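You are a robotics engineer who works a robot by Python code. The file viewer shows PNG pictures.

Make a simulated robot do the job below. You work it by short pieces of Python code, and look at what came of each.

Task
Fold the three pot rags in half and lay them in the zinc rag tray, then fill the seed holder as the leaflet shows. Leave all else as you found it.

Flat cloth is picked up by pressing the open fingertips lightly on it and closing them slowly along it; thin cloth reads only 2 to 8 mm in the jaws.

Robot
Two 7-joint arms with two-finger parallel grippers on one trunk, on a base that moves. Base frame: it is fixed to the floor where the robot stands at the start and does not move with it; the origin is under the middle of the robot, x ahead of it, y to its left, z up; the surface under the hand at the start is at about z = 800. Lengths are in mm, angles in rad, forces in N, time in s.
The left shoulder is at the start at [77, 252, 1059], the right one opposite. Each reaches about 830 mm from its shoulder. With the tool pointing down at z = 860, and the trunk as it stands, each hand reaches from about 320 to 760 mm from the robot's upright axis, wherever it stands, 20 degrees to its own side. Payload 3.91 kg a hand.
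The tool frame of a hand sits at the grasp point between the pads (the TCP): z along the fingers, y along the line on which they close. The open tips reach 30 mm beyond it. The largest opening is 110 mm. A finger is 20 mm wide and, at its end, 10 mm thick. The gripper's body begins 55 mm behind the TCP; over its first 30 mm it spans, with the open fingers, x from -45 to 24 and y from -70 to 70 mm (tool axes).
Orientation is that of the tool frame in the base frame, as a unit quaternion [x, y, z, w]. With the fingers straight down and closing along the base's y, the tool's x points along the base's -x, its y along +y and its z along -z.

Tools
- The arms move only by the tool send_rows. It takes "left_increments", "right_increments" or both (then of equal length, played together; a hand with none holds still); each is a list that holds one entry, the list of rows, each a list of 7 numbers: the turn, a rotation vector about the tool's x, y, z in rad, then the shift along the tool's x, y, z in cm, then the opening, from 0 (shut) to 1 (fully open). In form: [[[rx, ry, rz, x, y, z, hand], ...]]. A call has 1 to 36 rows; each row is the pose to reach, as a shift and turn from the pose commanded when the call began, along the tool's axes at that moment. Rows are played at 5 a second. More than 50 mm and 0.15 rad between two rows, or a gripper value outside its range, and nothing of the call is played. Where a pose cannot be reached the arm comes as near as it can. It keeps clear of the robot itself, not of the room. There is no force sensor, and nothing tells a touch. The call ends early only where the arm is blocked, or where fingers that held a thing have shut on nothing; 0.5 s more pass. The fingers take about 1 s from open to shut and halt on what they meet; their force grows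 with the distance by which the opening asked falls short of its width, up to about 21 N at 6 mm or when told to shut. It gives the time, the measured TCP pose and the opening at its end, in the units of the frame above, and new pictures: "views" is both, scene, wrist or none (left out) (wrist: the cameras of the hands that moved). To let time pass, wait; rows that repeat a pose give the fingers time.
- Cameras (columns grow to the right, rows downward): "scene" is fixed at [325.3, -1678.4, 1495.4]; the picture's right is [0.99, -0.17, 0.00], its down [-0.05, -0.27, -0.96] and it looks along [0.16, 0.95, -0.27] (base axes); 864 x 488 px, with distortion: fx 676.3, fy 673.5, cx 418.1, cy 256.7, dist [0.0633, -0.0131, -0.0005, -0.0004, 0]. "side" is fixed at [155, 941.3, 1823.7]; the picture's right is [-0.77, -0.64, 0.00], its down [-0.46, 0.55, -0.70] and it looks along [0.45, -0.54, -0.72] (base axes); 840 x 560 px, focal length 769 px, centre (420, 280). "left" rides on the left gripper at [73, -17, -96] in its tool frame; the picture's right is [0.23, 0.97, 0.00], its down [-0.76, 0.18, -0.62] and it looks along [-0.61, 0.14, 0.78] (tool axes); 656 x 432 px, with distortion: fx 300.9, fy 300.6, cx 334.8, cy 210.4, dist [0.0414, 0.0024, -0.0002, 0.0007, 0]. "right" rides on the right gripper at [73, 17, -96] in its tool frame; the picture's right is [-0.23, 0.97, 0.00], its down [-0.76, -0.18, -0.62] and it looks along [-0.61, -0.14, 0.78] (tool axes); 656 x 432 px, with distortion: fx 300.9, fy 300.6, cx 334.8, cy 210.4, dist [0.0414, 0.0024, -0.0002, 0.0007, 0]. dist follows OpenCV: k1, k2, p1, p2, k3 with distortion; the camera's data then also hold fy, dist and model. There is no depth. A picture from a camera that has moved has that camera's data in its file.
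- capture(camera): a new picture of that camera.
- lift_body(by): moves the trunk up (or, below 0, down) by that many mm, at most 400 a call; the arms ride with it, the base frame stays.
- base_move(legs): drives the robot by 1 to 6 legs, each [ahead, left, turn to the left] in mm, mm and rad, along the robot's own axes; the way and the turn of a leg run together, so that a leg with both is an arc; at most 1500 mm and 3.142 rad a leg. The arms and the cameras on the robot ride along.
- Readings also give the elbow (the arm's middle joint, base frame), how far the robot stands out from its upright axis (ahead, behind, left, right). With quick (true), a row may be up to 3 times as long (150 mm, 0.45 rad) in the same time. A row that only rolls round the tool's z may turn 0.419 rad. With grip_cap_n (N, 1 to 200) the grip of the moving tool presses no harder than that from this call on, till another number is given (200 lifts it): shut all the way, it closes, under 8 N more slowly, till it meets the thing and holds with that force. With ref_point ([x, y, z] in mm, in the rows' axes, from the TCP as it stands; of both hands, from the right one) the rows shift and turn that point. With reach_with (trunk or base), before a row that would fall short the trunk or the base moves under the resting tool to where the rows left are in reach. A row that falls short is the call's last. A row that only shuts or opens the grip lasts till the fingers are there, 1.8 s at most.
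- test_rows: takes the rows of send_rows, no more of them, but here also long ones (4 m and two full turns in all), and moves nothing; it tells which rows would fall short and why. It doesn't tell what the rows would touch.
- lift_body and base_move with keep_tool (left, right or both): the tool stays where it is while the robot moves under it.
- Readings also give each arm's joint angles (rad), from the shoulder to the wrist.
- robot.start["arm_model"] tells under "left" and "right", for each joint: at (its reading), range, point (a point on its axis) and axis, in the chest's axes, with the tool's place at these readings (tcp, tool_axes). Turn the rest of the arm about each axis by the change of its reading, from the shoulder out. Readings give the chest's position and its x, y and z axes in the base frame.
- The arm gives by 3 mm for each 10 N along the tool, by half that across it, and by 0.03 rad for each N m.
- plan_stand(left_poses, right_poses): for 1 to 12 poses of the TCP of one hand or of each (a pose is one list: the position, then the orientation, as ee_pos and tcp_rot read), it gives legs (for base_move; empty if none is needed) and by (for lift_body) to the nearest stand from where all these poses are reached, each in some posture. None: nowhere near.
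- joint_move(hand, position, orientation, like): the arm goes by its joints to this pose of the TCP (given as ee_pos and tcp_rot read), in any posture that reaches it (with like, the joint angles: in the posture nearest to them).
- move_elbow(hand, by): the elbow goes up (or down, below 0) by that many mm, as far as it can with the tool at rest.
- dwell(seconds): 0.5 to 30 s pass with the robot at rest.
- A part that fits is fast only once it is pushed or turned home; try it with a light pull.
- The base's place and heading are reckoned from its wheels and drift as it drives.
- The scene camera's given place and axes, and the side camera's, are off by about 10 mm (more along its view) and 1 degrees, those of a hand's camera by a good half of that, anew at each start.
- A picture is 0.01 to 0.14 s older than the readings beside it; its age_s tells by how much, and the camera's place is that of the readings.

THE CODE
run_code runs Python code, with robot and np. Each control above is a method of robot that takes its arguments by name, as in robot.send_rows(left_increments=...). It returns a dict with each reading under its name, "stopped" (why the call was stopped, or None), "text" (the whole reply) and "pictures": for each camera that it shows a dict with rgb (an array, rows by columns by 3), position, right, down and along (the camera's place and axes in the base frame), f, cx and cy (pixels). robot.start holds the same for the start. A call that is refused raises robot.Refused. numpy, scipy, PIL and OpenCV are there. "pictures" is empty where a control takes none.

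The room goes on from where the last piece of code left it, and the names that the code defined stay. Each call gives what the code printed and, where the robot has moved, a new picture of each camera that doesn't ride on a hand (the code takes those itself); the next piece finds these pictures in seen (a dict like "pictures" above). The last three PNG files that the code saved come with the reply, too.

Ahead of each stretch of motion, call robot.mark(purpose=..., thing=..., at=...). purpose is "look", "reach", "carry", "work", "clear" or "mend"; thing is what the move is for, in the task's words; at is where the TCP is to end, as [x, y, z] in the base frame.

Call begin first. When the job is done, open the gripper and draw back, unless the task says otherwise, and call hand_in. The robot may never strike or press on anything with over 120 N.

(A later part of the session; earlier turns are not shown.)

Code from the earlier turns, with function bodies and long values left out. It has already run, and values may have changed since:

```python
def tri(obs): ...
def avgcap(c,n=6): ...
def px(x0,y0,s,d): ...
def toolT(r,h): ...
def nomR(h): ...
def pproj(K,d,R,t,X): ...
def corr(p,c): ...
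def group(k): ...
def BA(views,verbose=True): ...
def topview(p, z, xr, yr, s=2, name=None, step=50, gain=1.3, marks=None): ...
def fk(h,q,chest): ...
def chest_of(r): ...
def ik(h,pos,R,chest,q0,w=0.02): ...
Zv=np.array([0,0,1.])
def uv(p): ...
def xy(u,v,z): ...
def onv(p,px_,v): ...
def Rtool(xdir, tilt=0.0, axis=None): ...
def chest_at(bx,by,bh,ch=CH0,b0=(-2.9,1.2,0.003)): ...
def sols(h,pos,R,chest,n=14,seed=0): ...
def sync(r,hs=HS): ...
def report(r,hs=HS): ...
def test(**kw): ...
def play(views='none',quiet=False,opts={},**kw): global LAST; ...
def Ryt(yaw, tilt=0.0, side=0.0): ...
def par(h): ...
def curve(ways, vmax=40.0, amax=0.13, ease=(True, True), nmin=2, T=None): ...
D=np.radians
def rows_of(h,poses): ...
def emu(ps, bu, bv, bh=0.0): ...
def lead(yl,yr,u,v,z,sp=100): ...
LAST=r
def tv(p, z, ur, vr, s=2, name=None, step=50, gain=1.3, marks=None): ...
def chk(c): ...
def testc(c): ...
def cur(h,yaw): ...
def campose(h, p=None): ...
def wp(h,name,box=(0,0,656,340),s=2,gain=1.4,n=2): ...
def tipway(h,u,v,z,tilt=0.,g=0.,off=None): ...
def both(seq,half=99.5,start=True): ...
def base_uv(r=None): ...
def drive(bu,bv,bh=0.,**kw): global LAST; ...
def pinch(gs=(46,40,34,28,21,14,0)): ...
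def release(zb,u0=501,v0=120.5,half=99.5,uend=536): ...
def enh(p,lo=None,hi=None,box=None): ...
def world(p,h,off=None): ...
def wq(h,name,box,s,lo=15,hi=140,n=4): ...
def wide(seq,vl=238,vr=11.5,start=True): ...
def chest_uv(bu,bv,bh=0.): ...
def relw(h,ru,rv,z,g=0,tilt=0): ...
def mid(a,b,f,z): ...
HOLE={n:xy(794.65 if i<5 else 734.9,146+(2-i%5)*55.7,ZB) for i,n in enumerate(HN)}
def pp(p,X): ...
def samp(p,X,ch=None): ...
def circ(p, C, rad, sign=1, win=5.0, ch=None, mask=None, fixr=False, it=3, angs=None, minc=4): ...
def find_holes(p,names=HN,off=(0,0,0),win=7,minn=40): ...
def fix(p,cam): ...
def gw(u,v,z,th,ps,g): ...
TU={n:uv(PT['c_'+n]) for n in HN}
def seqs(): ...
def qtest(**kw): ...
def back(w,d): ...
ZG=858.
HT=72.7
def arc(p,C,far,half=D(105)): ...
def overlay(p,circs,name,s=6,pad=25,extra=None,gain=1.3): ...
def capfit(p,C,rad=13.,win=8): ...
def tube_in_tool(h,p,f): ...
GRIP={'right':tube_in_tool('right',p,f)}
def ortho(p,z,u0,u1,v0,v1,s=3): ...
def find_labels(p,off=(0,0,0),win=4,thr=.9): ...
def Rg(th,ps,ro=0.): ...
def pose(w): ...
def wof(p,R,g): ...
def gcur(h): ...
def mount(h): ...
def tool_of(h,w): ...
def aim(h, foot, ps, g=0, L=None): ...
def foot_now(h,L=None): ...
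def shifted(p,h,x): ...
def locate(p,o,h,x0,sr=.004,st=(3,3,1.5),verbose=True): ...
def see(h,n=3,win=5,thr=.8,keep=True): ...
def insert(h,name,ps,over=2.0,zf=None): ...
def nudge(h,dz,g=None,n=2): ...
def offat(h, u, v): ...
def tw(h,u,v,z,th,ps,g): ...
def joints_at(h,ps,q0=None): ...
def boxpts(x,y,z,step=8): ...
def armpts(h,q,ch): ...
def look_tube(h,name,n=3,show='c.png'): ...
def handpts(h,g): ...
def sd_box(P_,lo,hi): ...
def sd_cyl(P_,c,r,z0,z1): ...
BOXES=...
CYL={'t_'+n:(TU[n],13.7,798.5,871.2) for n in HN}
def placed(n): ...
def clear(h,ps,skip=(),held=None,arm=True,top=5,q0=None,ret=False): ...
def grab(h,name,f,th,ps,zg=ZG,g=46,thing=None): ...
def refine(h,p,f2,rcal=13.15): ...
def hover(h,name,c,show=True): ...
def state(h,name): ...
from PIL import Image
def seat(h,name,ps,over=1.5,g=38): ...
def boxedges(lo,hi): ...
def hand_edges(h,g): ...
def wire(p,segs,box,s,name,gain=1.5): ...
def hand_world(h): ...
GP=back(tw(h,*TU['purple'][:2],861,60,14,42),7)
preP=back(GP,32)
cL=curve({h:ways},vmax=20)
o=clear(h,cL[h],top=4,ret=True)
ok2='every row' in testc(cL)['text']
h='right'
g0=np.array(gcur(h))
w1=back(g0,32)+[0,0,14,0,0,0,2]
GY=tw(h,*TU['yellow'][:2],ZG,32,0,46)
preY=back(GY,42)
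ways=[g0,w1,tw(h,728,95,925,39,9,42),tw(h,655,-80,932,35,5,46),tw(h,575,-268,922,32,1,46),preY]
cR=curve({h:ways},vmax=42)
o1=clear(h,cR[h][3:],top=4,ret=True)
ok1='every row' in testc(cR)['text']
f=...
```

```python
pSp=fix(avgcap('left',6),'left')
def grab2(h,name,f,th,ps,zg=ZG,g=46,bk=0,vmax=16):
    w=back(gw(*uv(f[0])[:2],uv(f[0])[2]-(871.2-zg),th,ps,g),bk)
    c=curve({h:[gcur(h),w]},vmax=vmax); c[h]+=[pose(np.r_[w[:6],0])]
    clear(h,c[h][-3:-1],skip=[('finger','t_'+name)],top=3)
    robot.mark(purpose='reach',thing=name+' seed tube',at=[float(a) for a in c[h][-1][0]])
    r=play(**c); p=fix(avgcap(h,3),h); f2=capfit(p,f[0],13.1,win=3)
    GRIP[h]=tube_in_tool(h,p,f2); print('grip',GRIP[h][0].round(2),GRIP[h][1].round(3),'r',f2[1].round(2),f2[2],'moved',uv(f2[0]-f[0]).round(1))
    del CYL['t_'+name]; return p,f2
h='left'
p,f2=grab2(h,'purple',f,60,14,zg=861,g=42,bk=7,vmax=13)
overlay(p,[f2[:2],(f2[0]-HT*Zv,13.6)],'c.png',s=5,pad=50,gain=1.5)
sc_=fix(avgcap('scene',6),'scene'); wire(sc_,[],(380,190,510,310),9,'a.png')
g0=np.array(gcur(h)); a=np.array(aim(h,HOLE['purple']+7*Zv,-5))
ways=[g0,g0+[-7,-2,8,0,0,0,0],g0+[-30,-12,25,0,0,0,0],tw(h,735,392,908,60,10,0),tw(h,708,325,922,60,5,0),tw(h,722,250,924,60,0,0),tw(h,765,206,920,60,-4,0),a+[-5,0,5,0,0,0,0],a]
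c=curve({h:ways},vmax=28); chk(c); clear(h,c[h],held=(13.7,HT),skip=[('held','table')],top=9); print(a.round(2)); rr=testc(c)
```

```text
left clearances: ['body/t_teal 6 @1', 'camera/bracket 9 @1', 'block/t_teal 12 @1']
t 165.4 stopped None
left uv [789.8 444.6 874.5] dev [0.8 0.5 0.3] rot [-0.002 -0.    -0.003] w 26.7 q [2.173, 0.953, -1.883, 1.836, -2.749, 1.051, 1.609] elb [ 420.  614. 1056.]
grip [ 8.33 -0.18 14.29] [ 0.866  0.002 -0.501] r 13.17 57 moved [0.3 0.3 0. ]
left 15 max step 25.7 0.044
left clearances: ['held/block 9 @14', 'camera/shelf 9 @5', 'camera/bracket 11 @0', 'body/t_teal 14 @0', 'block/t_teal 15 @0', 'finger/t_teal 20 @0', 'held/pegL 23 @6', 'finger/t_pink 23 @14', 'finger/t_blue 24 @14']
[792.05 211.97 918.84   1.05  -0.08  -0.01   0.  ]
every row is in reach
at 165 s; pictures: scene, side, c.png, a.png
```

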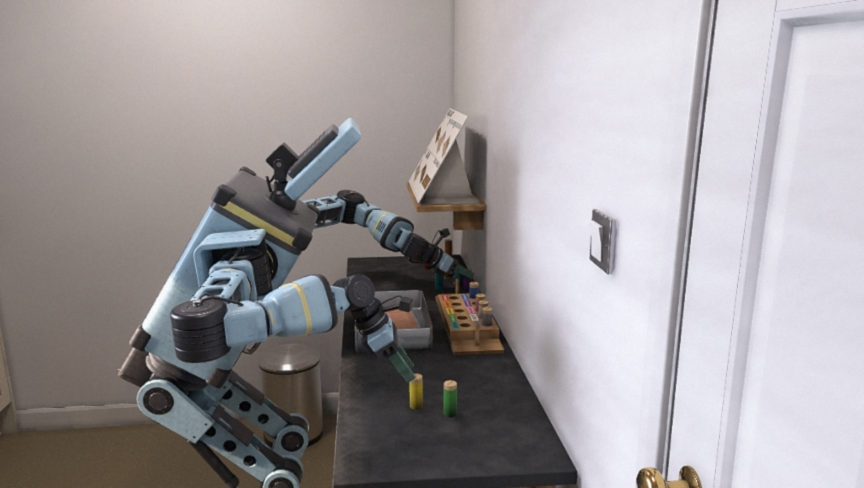

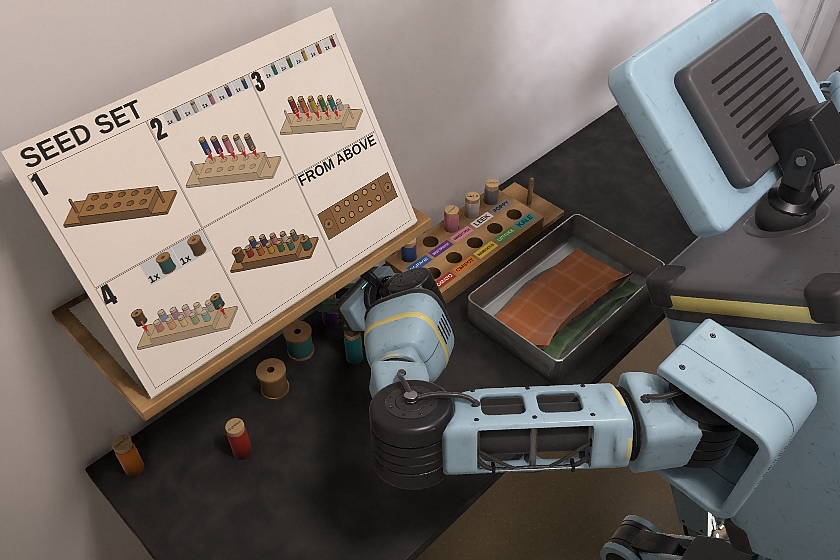

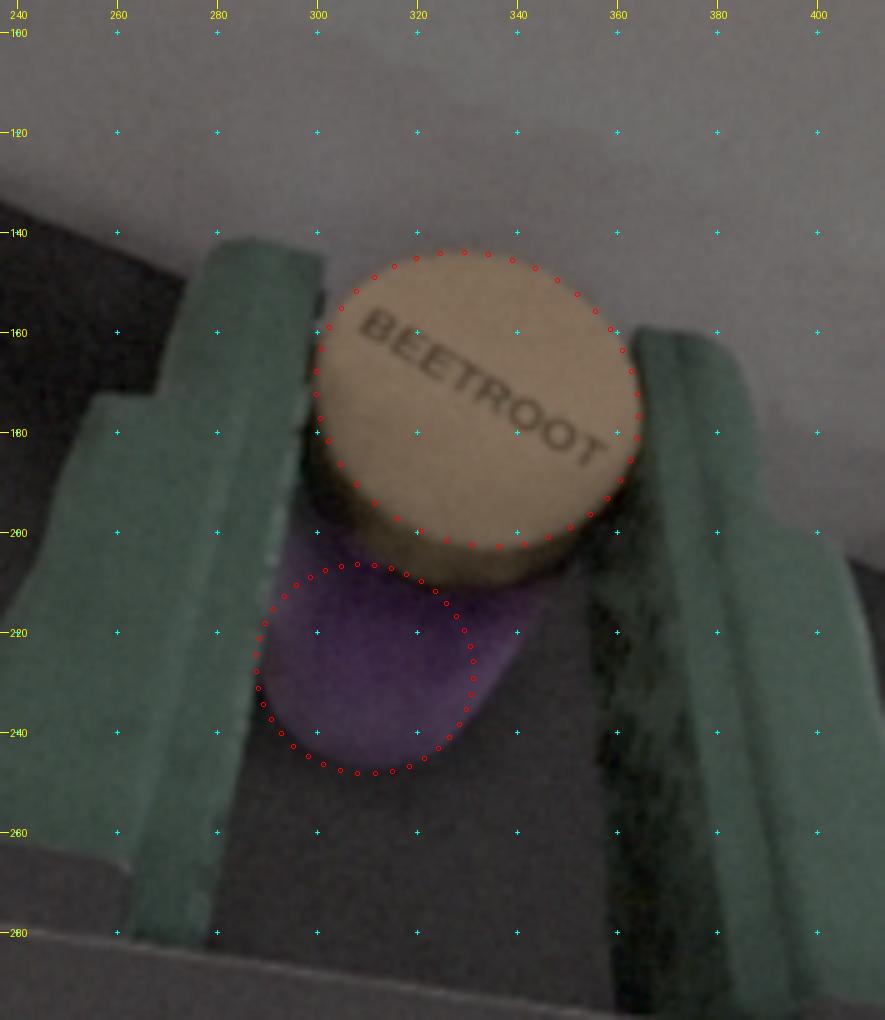

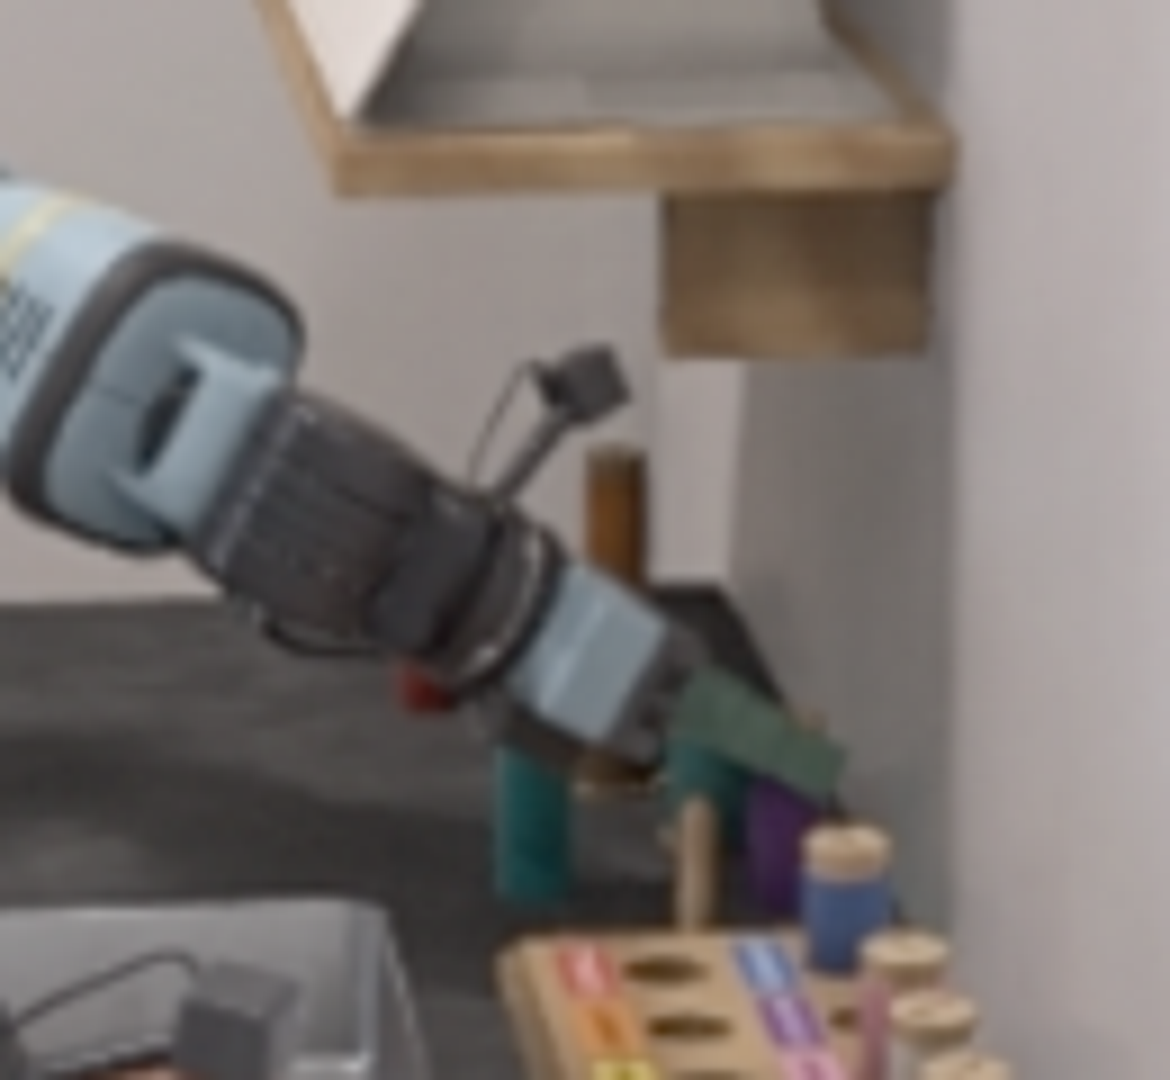

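```python
ways=[g0,g0+[-7,-2,8,0,0,0,0],g0+[-30,-12,22,0,0,0,0],tw(h,735,392,902,60,10,0),tw(h,708,325,918,60,5,0),tw(h,722,250,925,60,0,0),tw(h,765,206,921,60,-4,0),a+[-5,0,4,0,0,0,0],a+[0,0,-1,0,0,0,0]]
c=curve({h:ways},vmax=28); o=clear(h,c[h],held=(13.7,HT),skip=[('held','table')],top=6,ret=True); print([(k,round(d),i) for k,(d,i) in o]); rr=testc(c)
if 'every row' in rr['text'] and o[0][1][0]>6: p,w=hover(h,'purple',c)
```

```text
[(('held', 'block'), 8, 14), (('camera', 'bracket'), 11, 0), (('camera', 'shelf'), 14, 6), (('body', 't_teal'), 14, 0), (('block', 't_teal'), 15, 0), (('finger', 't_teal'), 20, 0)]
every row is in reach
t 168.9 stopped None
left uv [781.9 212.4 923.9] dev [ 0.3 -0.4  0.1] rot [0.003 0.    0.   ] w 26.7 q [2.22, 0.539, -1.801, 1.838, -2.632, 1.155, 1.571] elb [ 503.  505. 1079.]
left told-true [4.3 8.2 4.3] rot [ 0.44  0.09 -0.59] rms px 0.08 [] 12 labels
foot-hole [-1.33  1.39  7.38] tilt [ 0.13 -0.19]
cap moved [-0.06  0.01 -0.1 ] 13.2 56
at 169 s; pictures: scene, side, a.png
```

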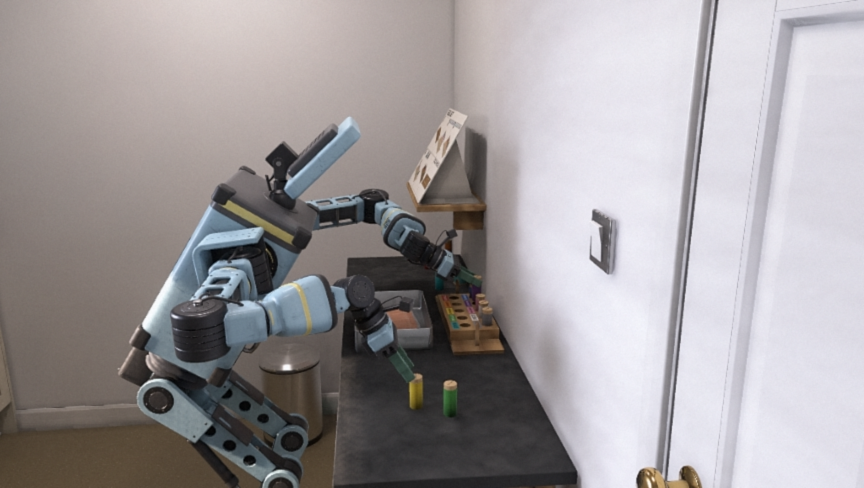

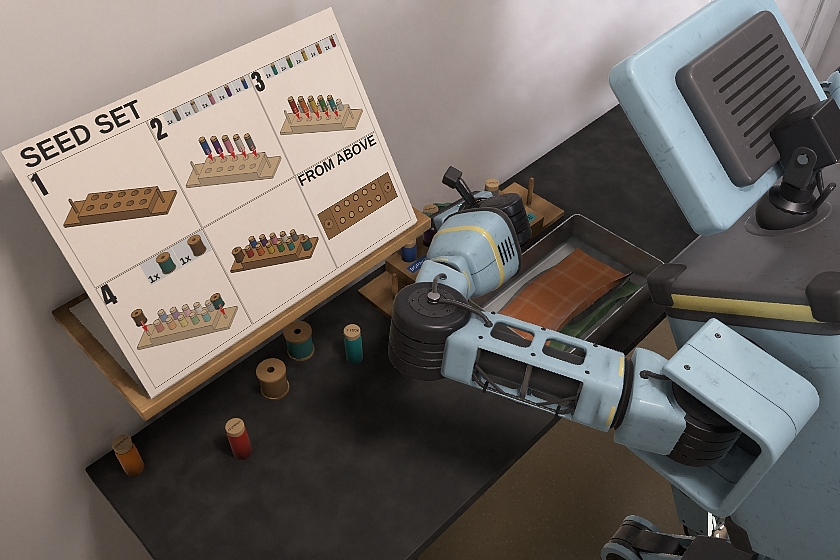

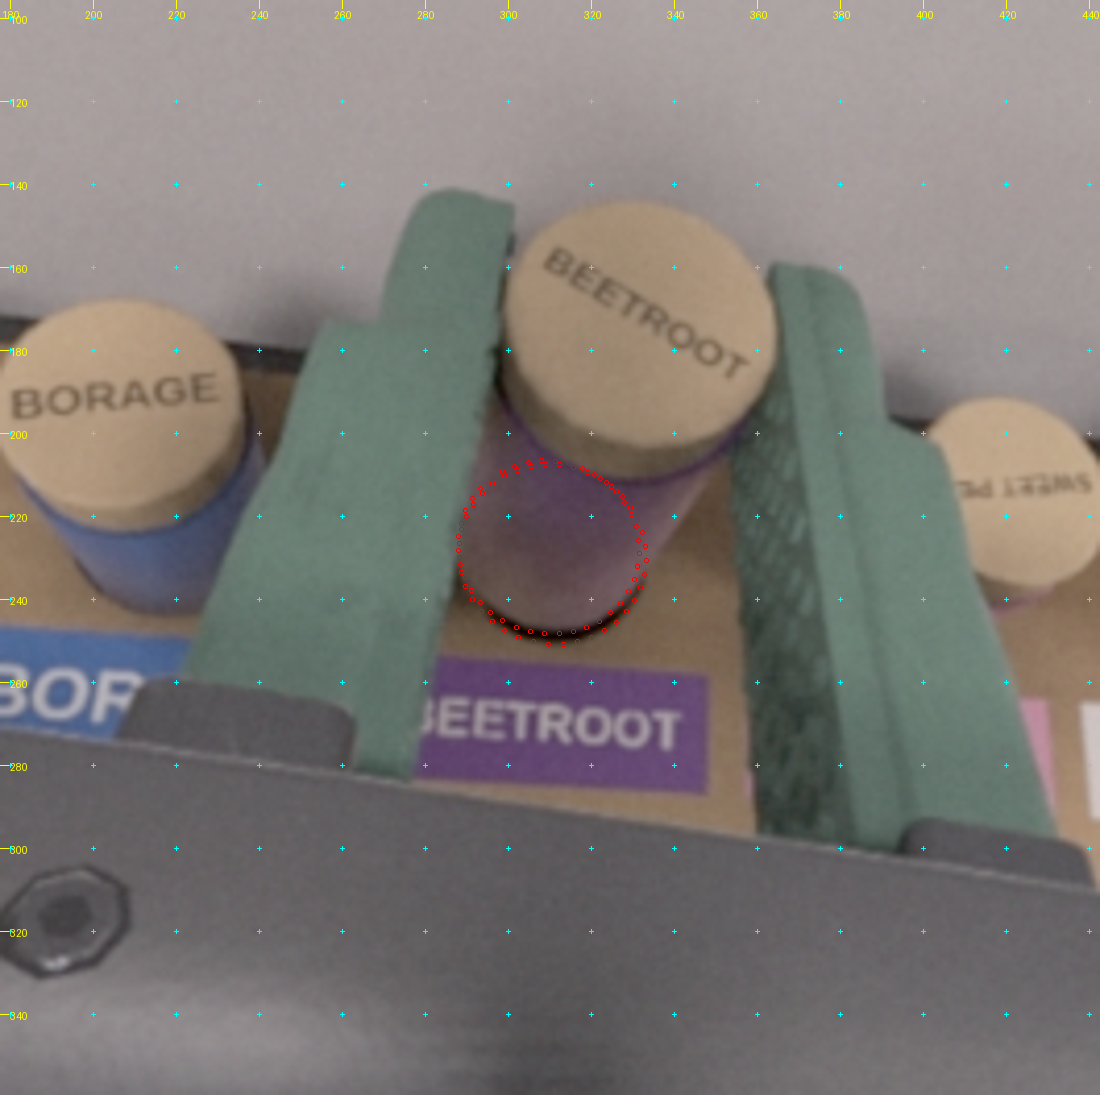

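```python
ok=seat('left','purple',-5,g=37)
if ok:
    h='left'; g0=np.array(gcur(h)); w1=back(g0,36)+[0,0,8,0,0,0,3]
    for ps in (0,10,20):
        GT=tw(h,*TU['teal'][:2],ZG,50,ps,46); preT=back(GT,40)
        ways=[g0,w1,tw(h,715,255,912,57,0,44),tw(h,680,370,903,53,ps*.7,46),preT+[-4,-12,6,0,0,0,0],preT]
        cL=curve({h:ways},vmax=38); chk(cL); clear(h,cL[h],top=7); rr=testc(cL); clear(h,[pose(GT)],skip=[('finger','t_teal')],top=3)
```

```text
left 8 max step 7.0 0.004
t 170.8 stopped None
left uv [783.4 211.1 886.6] dev [ 0.5 -0.5  1. ] rot [-0.     0.001  0.001] w 26.7 q [2.161, 0.525, -1.831, 1.812, -2.716, 1.133, 1.625] elb [ 507.  502. 1057.]
cam dev [ 0.2 -0.5  1. ]
left told-true [4.8 8.3 3.9] rot [ 0.37  0.14 -0.68] rms px 0.22 ['h_teal'] 12 labels
foot [  0.02  -0.63 -29.82] 809.98 [0.11 0.32] cap moved [-0.02  0.03 -0.03] 13.22
t 171.4 stopped None
left uv [783.3 211.  885.4] dev [ 0.4 -0.6 -0.2] rot [-0.     0.001  0.001] w 36.6 q [2.159, 0.525, -1.833, 1.812, -2.719, 1.133, 1.627] elb [ 507.  502. 1057.]
left 12 max step 32.9 0.047
left clearances: ['finger/t_purple 5 @0', 'finger/t_blue 12 @0', 'finger/t_teal 12 @9', 'finger/t_pink 13 @0', 'camera/shelf 15 @6', 'finger/block 28 @0', 'block/block 40 @0']
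every row is in reach
left clearances: ['finger/s_teal 36 @0', 'body/t_teal 39 @0', 'finger/table 40 @0']
left 11 max step 35.8 0.055
left clearances: ['finger/t_purple 5 @0', 'finger/t_blue 13 @0', 'finger/t_pink 13 @0', 'finger/t_teal 14 @10', 'camera/shelf 16 @5', 'finger/block 29 @0', 'arm/shelf 41 @0']
every row is in reach
left clearances: ['body/t_teal 39 @0', 'finger/table 40 @0', 'finger/s_teal 41 @0']
left 11 max step 34.9 0.079
left clearances: ['finger/t_purple 5 @0', 'finger/t_blue 13 @0', 'finger/t_pink 13 @0', 'finger/t_teal 14 @10', 'camera/shelf 17 @6', 'finger/block 29 @0', 'arm/shelf 41 @0']
every row is in reach
left clearances: ['body/t_teal 39 @0', 'finger/table 40 @0', 'finger/s_teal 46 @0']
at 171 s; pictures: scene, side
```

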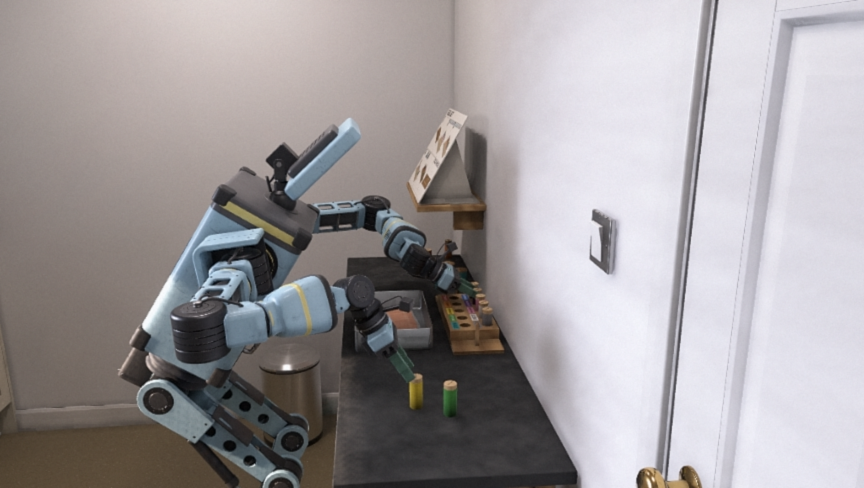

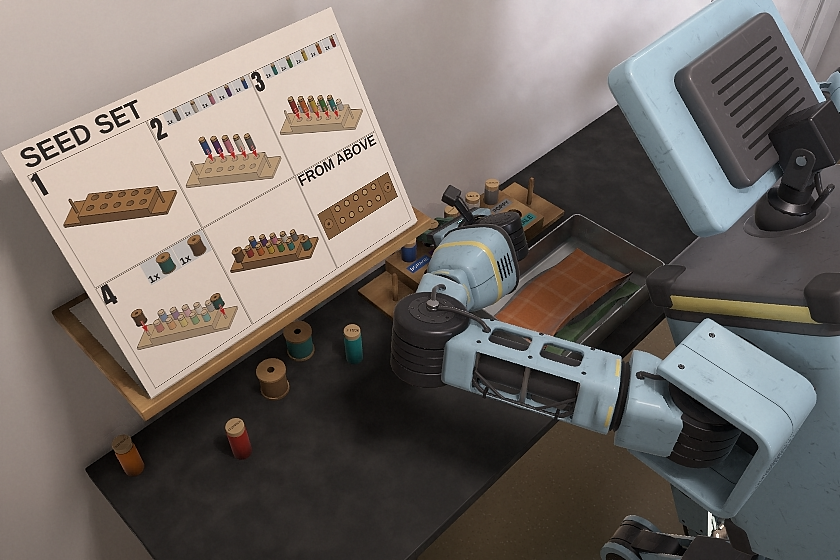

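```python
h='left'; g0=np.array(gcur(h)); w1=back(g0,36)+[0,0,8,0,0,0,3]; ps=5
GT=tw(h,*TU['teal'][:2],ZG,50,ps,46); preT=back(GT,40)
ways=[g0,w1,tw(h,715,255,910,57,-1,44),tw(h,682,370,901,53,3,46),preT+[-5,-14,7,0,0,0,0],preT]
cL=curve({h:ways},vmax=38); o=clear(h,cL[h][2:],top=4,ret=True); print([(k,round(d),i) for k,(d,i) in o]); rr=testc(cL)
if 'every row' in rr['text'] and o[0][1][0]>9:
    robot.mark(purpose='reach',thing='teal seed tube',at=[float(x) for x in pose(GT)[0]])
    r=play(**cL); p,f=look_tube(h,'teal'); Image.fromarray(p['rgb']).save('b.png'); pSp2=p
```

```text
[(('finger', 't_teal'), 14, 8), (('camera', 'shelf'), 17, 3), (('finger', 't_blue'), 38, 0), (('finger', 't_purple'), 41, 0)]
every row is in reach
t 174.1 stopped None
left uv [677.5 466.3 895.3] dev [ 0.3  0.5 -0.4] rot [-0.003 -0.005 -0.001] w 46.8 q [2.316, 1.299, -1.915, 2.204, -2.487, 1.014, 1.309] elb [ 320.  673. 1069.]
teal cap told [715.  470.9 875.5] vs map [-1.9  1.7  0. ] r 13.2 n 60
at 174 s; pictures: scene, side, c.png, b.png
```

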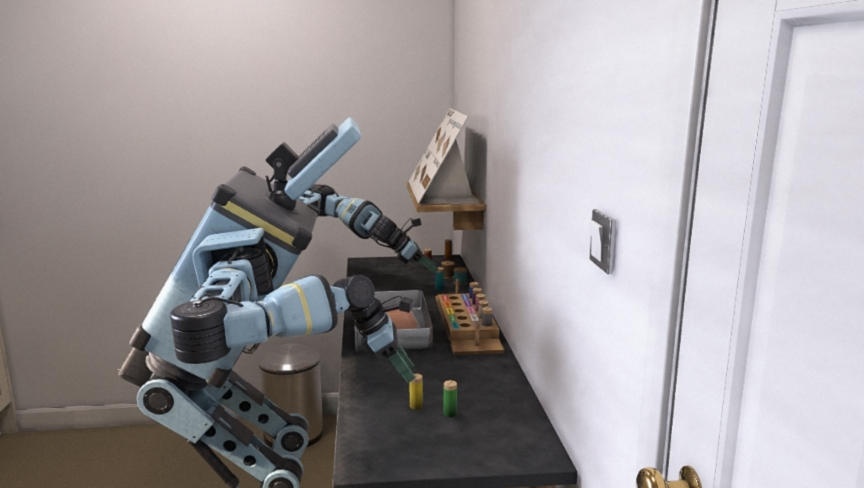

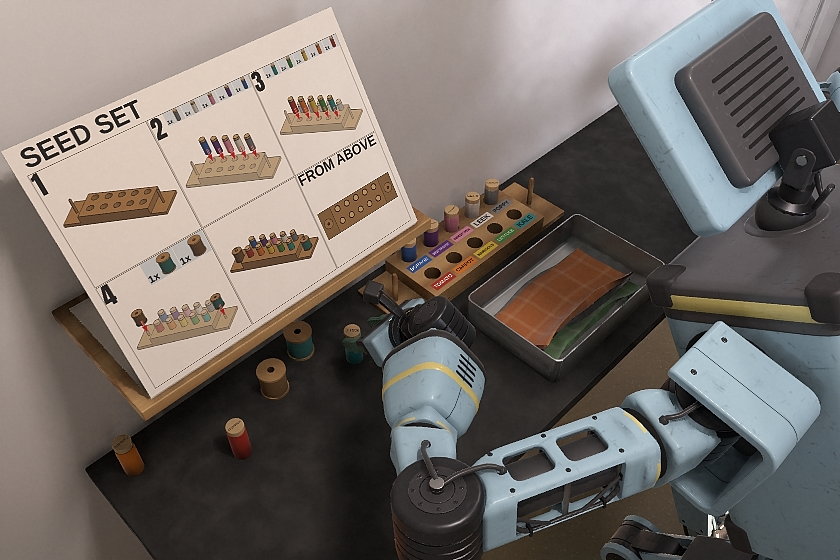

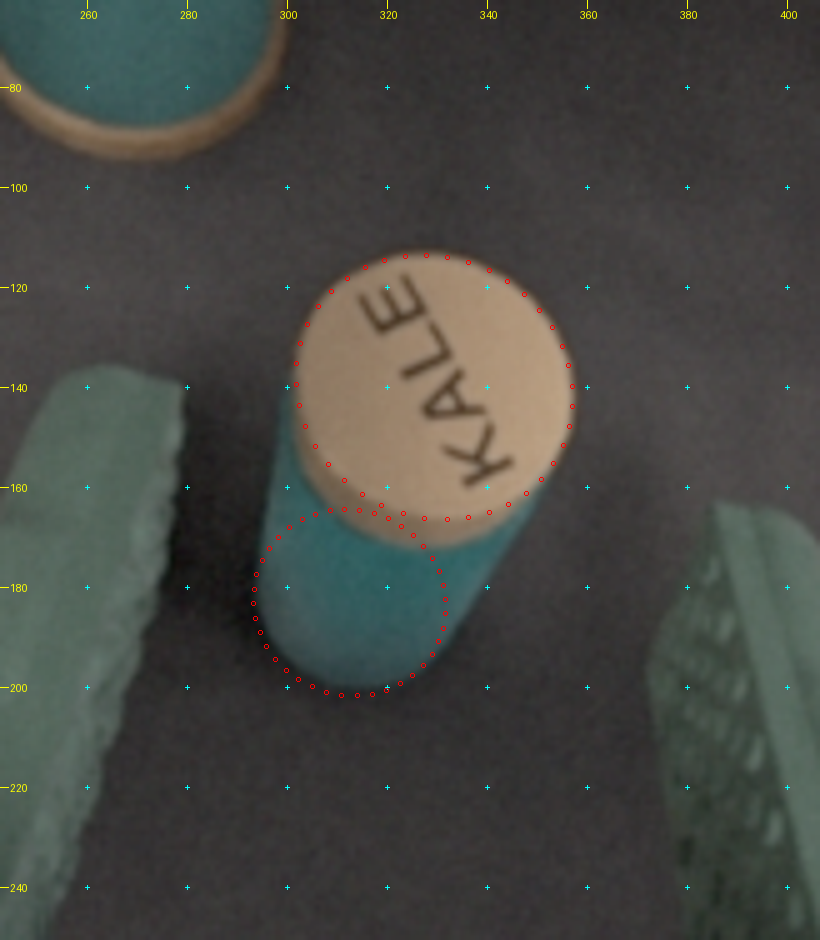

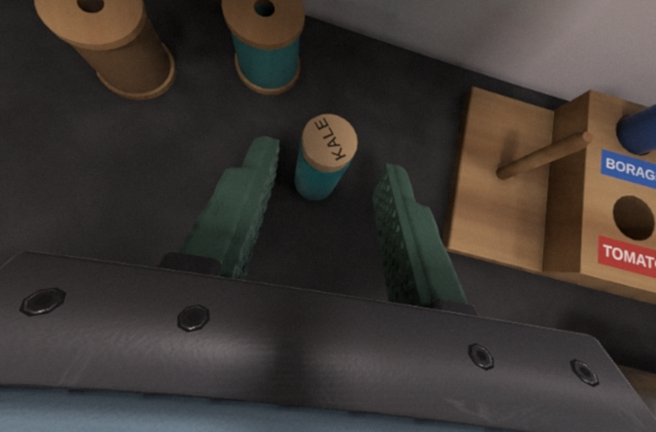

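```python
p,f2=grab2(h,'teal',f,50,5); refine(h,p,f2)
g0=np.array(gcur(h)); a=np.array(aim(h,HOLE['teal']+7*Zv,-20))
ways=[g0,g0+[-2,-4,22,0,0,0,0],tw(h,706,405,900,50,3,0),tw(h,702,320,920,50,-3,0),tw(h,712,180,930,50,-12,0),tw(h,730,65,922,50,-19,0),a+[0,4,6,0,0,0,0],a]
c=curve({h:ways},vmax=38); chk(c); o=clear(h,c[h],held=(13.7,HT),skip=[('held','table')],top=6,ret=True); print([(k,round(d),i) for k,(d,i) in o]); rr=testc(c)
if 'every row' in rr['text'] and o[0][1][0]>5 and o[1][1][0]>9 and abs(LAST['left_gripper_width']-26.7)<1: p,w=hover(h,'teal',c)
```

```text
left clearances: ['finger/s_teal 39 @1', 'finger/table 40 @1', 'body/t_teal 40 @1']
t 175.9 stopped None
left uv [706.4 470.2 869.8] dev [ 0.6  0.1 -0.2] rot [-0.003  0.002 -0.001] w 26.7 q [2.248, 1.227, -1.915, 2.08, -2.52, 0.944, 1.325] elb [ 342.  663. 1064.]
grip [10.46 -0.4   3.76] [ 0.764  0.004 -0.645] r 13.09 60 moved [0.3 0.2 0. ]
refined grip [10.21 -0.34  4.16]
left 15 max step 35.7 0.047
[(('camera', 'shelf'), 1, 4), (('held', 'block'), 6, 14), (('finger', 't_grey'), 29, 14), (('held', 't_grey'), 32, 14), (('held', 'pegL'), 35, 4), (('held', 'base'), 35, 14)]
every row is in reach
at 176 s; pictures: scene, side
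```

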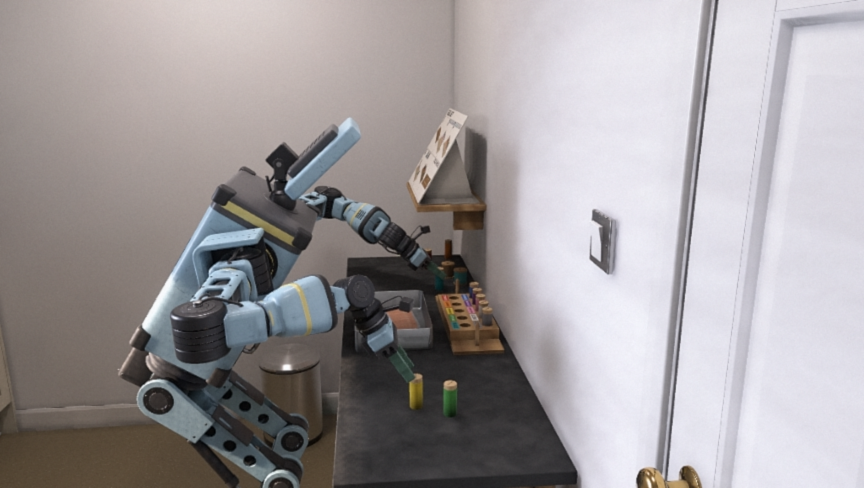

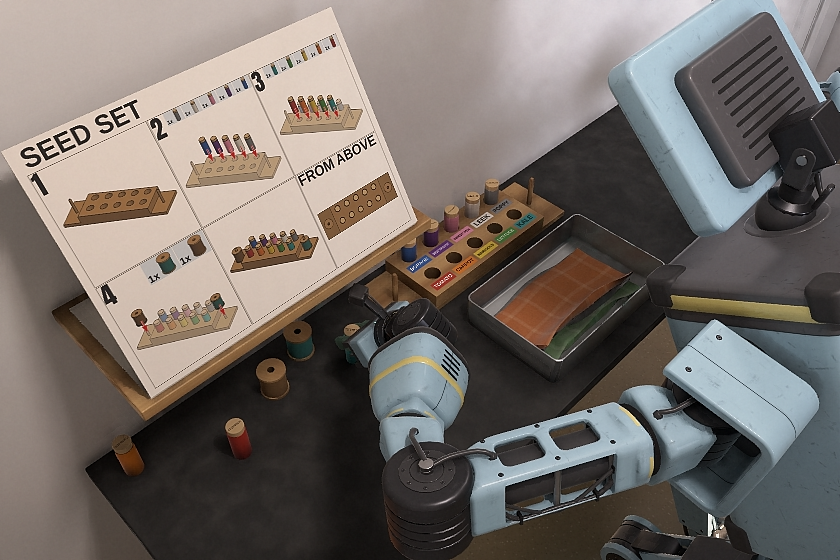

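```python
ways=[g0,g0+[-3,-4,18,0,0,0,0],tw(h,690,410,890,50,3,0),tw(h,674,335,906,50,-2,0),tw(h,686,255,926,50,-8,0),tw(h,712,160,930,50,-14,0),tw(h,730,65,922,50,-19,0),a+[0,4,6,0,0,0,0],a]
c=curve({h:ways},vmax=38); chk(c); o=clear(h,c[h],held=(13.7,HT),skip=[('held','table')],top=6,ret=True); print([(k,round(d),i) for k,(d,i) in o]); rr=testc(c)
if 'every row' in rr['text'] and o[0][1][0]>5 and o[1][1][0]>9: p,w=hover(h,'teal',c)
```

```text
left 15 max step 36.1 0.046
[(('held', 'block'), 6, 14), (('camera', 'shelf'), 12, 4), (('held', 'base'), 28, 3), (('held', 'tray'), 29, 6), (('finger', 't_grey'), 29, 14), (('held', 't_grey'), 32, 14)]
every row is in reach
t 179.4 stopped None
left uv [732.2  46.  918.1] dev [0.2 0.  0.2] rot [-0.     0.     0.001] w 26.7 q [2.25, 0.188, -1.754, 1.684, -2.358, 1.127, 1.426] elb [ 536.  393. 1090.]
left told-true [5.8 6.3 3.4] rot [ 0.48  0.19 -0.75] rms px 0.34 ['h_green', 'h_yellow'] 11 labels
foot-hole [0.21 1.96 7.29] tilt [ 0.02 -0.16]
cap moved [-0.01 -0.02 -0.01] 13.15 60
at 179 s; pictures: scene, side, a.png
```

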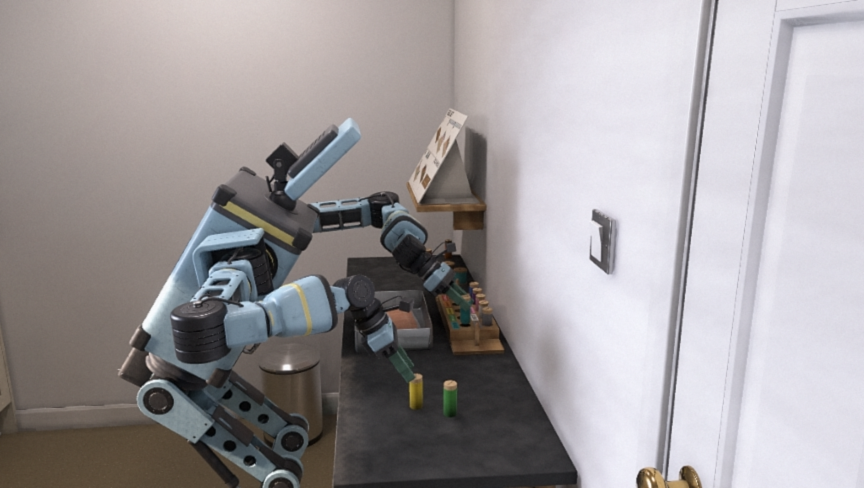

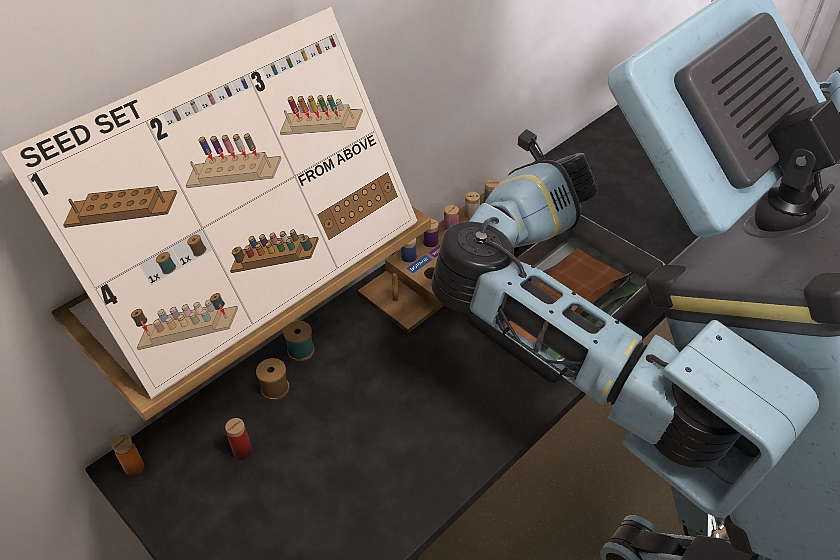

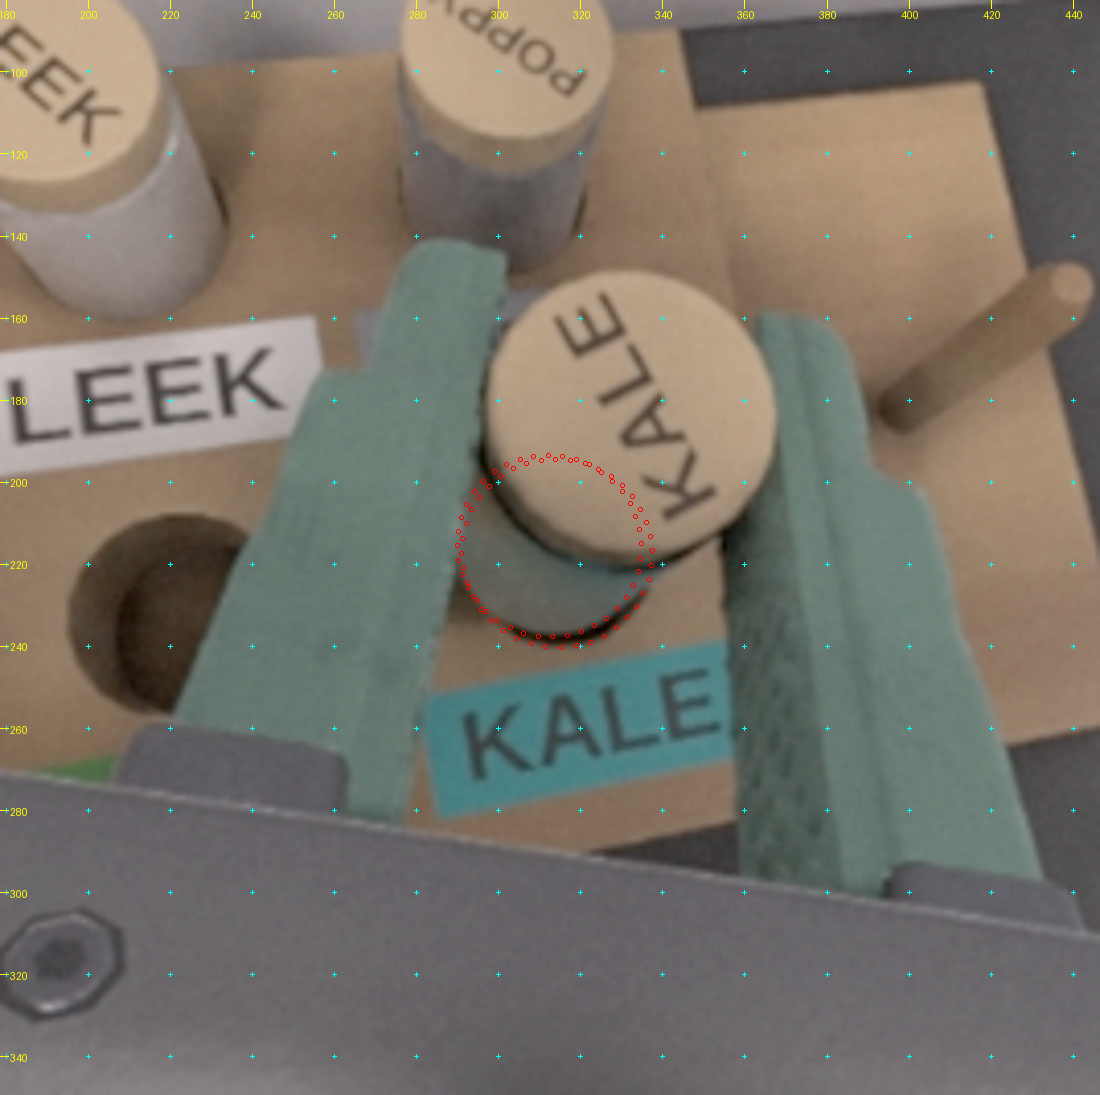

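```python
ok=seat('left','teal',-20,g=38)
if ok:
    h='left'; g0=np.array(gcur(h)); w1=back(g0,34)+[0,0,10,0,0,0,3]
    GT=tw(h,*TU['red'][:2],ZG,50,18,46); preT=back(GT,40)
    ways=[g0,w1,tw(h,682,130,912,50,-14,44),tw(h,660,370,906,50,2,46),tw(h,658,620,900,50,15,46),preT]
    cL=curve({h:ways},vmax=44); chk(cL); clear(h,cL[h],top=7); rr=testc(cL); clear(h,[pose(GT)],skip=[('finger','t_red')],top=3)
```

```text
left 8 max step 7.0 0.003
t 181.2 stopped None
left uv [732.1  44.3 882. ] dev [0.2 0.1 2.2] rot [ 0.002 -0.001 -0.   ] w 26.7 q [2.19, 0.173, -1.798, 1.665, -2.44, 1.101, 1.471] elb [ 537.  389. 1070.]
cam dev [-0.3 -0.2  2.1]
left told-true [6.6 6.4 2.3] rot [ 0.4   0.32 -1.02] rms px 0.44 ['h_green', 'h_yellow'] 7 labels
foot [ -0.67  -0.07 -27.8 ] 812.0 [-0.02 -0.1 ] cap moved [-0.01 -0.04 -0.01] 13.16
t 181.8 stopped None
left uv [732.1  44.1 879.7] dev [ 0.2 -0.1 -0.1] rot [ 0.002 -0.001 -0.   ] w 37.5 q [2.187, 0.173, -1.799, 1.665, -2.445, 1.1, 1.475] elb [ 537.  388. 1068.]
left 19 max step 41.1 0.05
left clearances: ['finger/t_teal 4 @0', 'finger/t_red 13 @17', 'camera/shelf 14 @8', 'finger/block 25 @0', 'block/tray 31 @0', 'finger/t_grey 33 @0', 'finger/tray 39 @7']
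every row is in reach
left clearances: ['body/t_red 39 @0', 'finger/table 40 @0', 'block/t_red 54 @0']
at 182 s; pictures: scene, side
```

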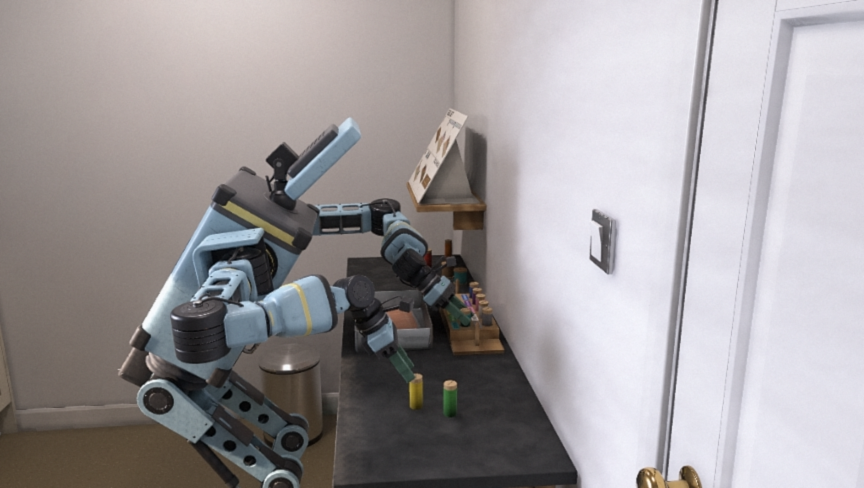

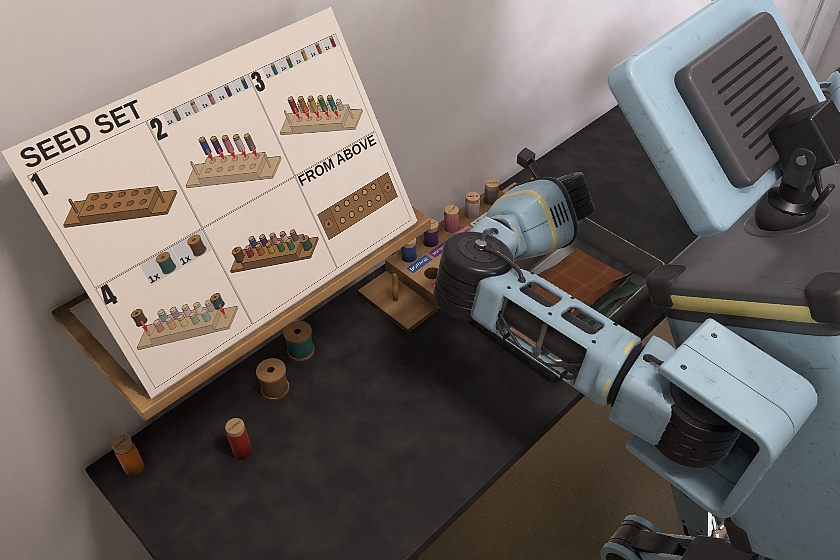

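```python
robot.mark(purpose='reach',thing='red seed tube',at=[float(x) for x in pose(GT)[0]])
r=play(**cL); pR,fR=look_tube('left','red',show='a.png'); Image.fromarray(pR['rgb']).save('b.png')
h='right'; p,f=look_tube(h,'yellow')
```

```text
t 186.1 stopped None
left uv [659.6 693.1 894.5] dev [ 0.4  0.1 -0.3] rot [-0.002 -0.003 -0.001] w 44.7 q [2.232, 1.616, -1.792, 1.861, -2.236, 0.761, 0.862] elb [ 217.  693. 1054.]
red cap told [697.  710.  874.6] vs map [-0.1  4.7  0. ] r 13.38 n 60
yellow cap told [ 583.  -322.4  868.5] vs map [-0.5 -2.6  0. ] r 13.5 n 60
at 186 s; pictures: scene, side, a.png, b.png, c.png
```

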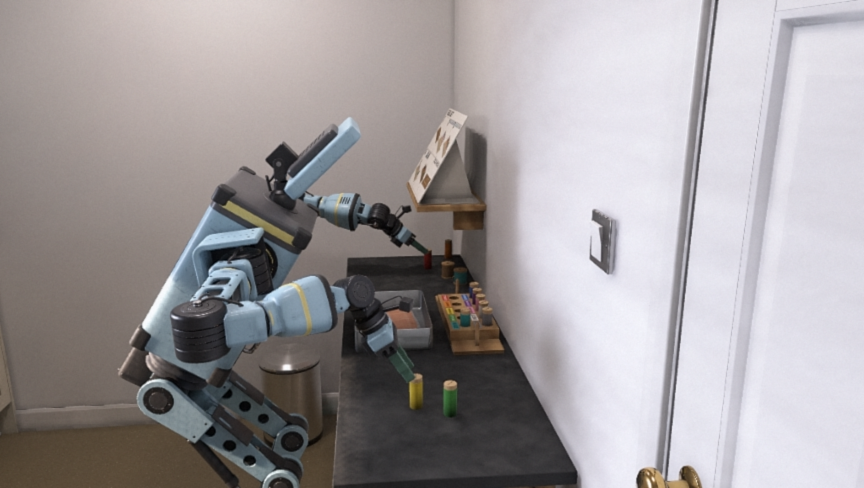

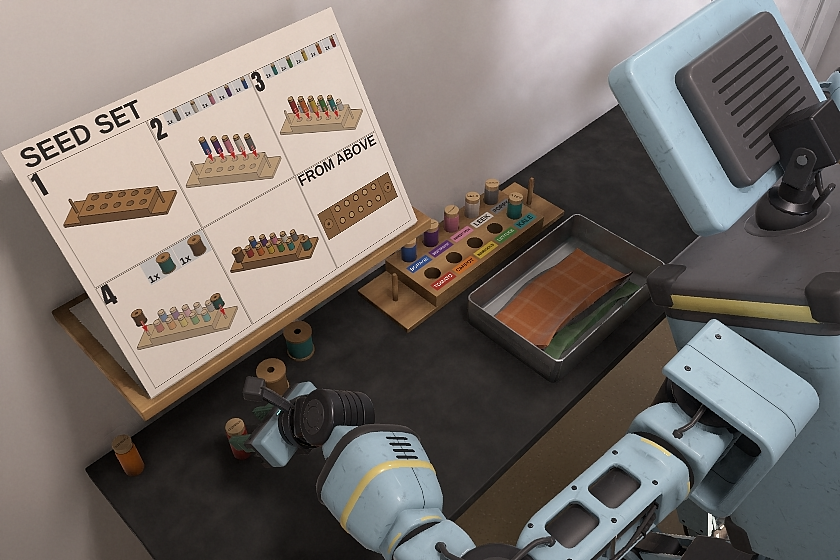

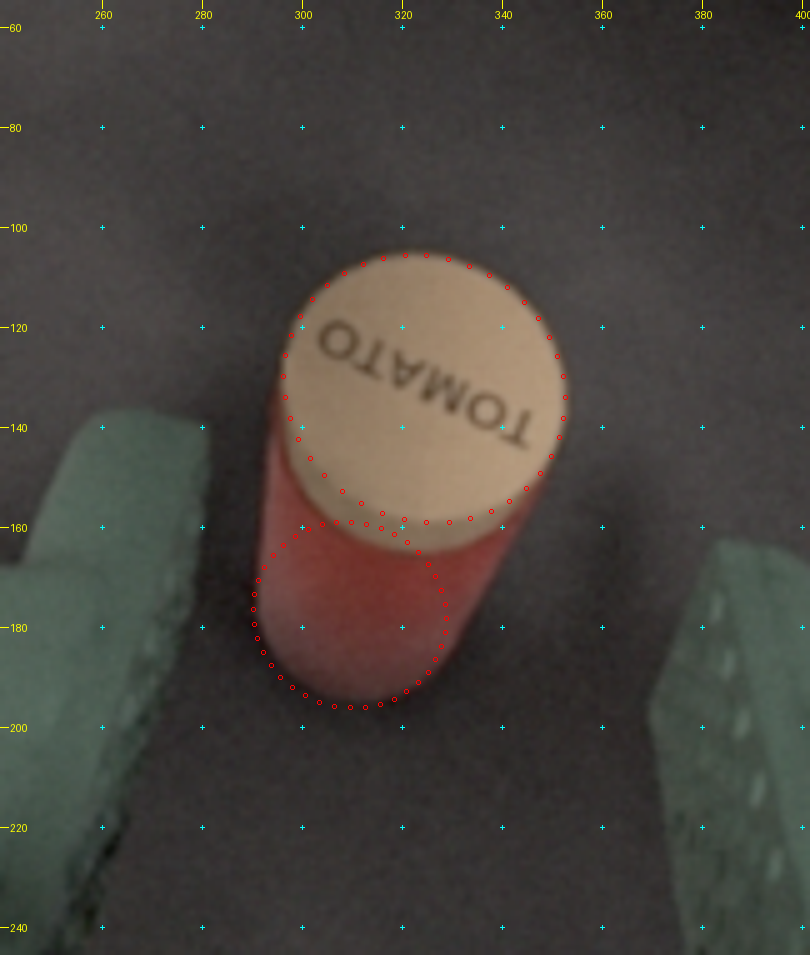

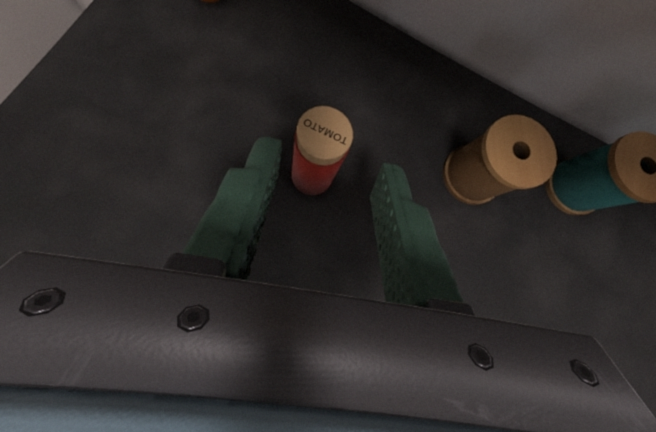

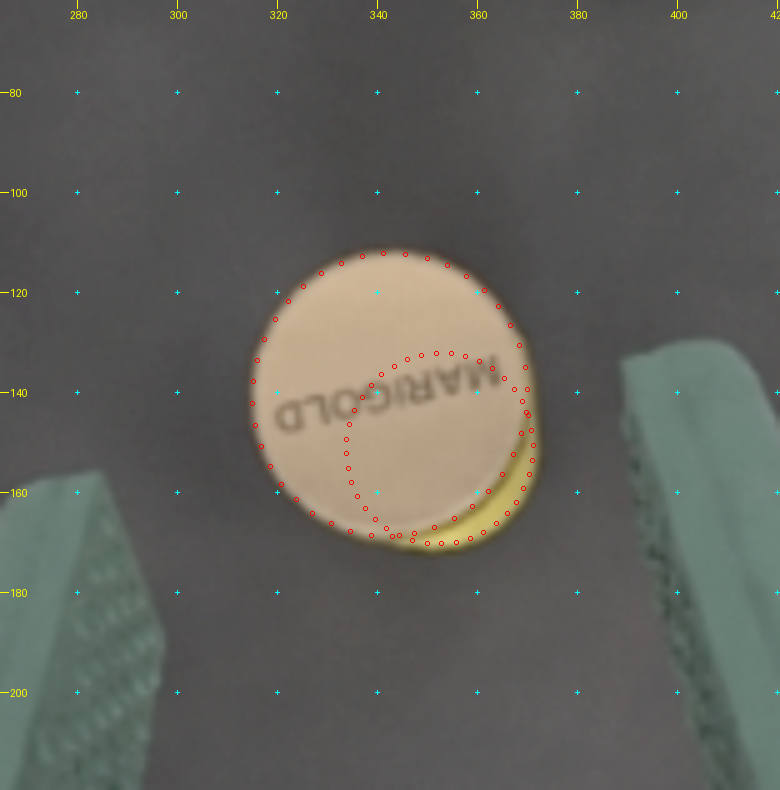

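```python
p,f2=grab2(h,'yellow',f,32,0); refine(h,p,f2)
g0=np.array(gcur(h)); a=np.array(aim(h,HOLE['yellow']+7*Zv,10))
ways=[g0,g0+[2,3,28,0,0,0,0],tw(h,605,-255,920,32,2,0),tw(h,660,-90,942,32,5,0),tw(h,682,40,942,32,8,0),tw(h,712,125,930,32,10,0),a+[-4,-3,8,0,0,0,0],a]
c=curve({h:ways},vmax=40); chk(c); o=clear(h,c[h],held=(13.7,HT),skip=[('held','table')],top=6,ret=True); print([(k,round(d),i) for k,(d,i) in o]); rr=testc(c)
if 'every row' in rr['text'] and o[0][1][0]>4.5 and o[1][1][0]>9 and abs(LAST[h+'_gripper_width']-26.7)<1: p,w=hover(h,'yellow',c)
```

```text
right clearances: ['finger/t_green 36 @1', 'finger/table 39 @1', 'body/t_yellow 40 @1']
t 188.2 stopped None
right uv [ 576.6 -322.6  866.1] dev [-0.  -0.3  0.6] rot [ 0.002 -0.003  0.003] w 26.7 q [2.175, 1.651, -1.723, 2.274, -2.016, 1.044, 0.742] elb [ 210. -479. 1055.]
grip [ 5.87 -0.56  0.24] [ 0.534 -0.002 -0.846] r 13.5 60 moved [-0.2 -0.6  0. ]
refined grip [ 7.52 -0.2  -2.19]
right 17 max step 37.3 0.017
[(('held', 'block'), 6, 16), (('held', 'tray'), 27, 9), (('held', 't_teal'), 27, 11), (('finger', 't_pink'), 28, 16), (('held', 't_pink'), 34, 16), (('held', 'base'), 35, 16)]
every row is in reach
t 192.1 stopped None
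right uv [728.4 156.5 909.7] dev [-0.1  0.3 -0.6] rot [ 0.002  0.001 -0.003] w 26.7 q [2.213, 0.131, -1.635, 1.503, -2.016, 1.321, 1.262] elb [ 539. -158. 1084.]
right told-true [-0.2 10.1 -2.7] rot [-0.2  -0.25 -0.91] rms px 0.27 ['h_green', 'h_orange', 'h_red'] 24 labels
foot-hole [-0.18  0.64  5.24] tilt [0.14 0.  ]
cap moved [ 0.48 -0.76  0.3 ] 12.39 44
at 192 s; pictures: scene, side, a.png
```

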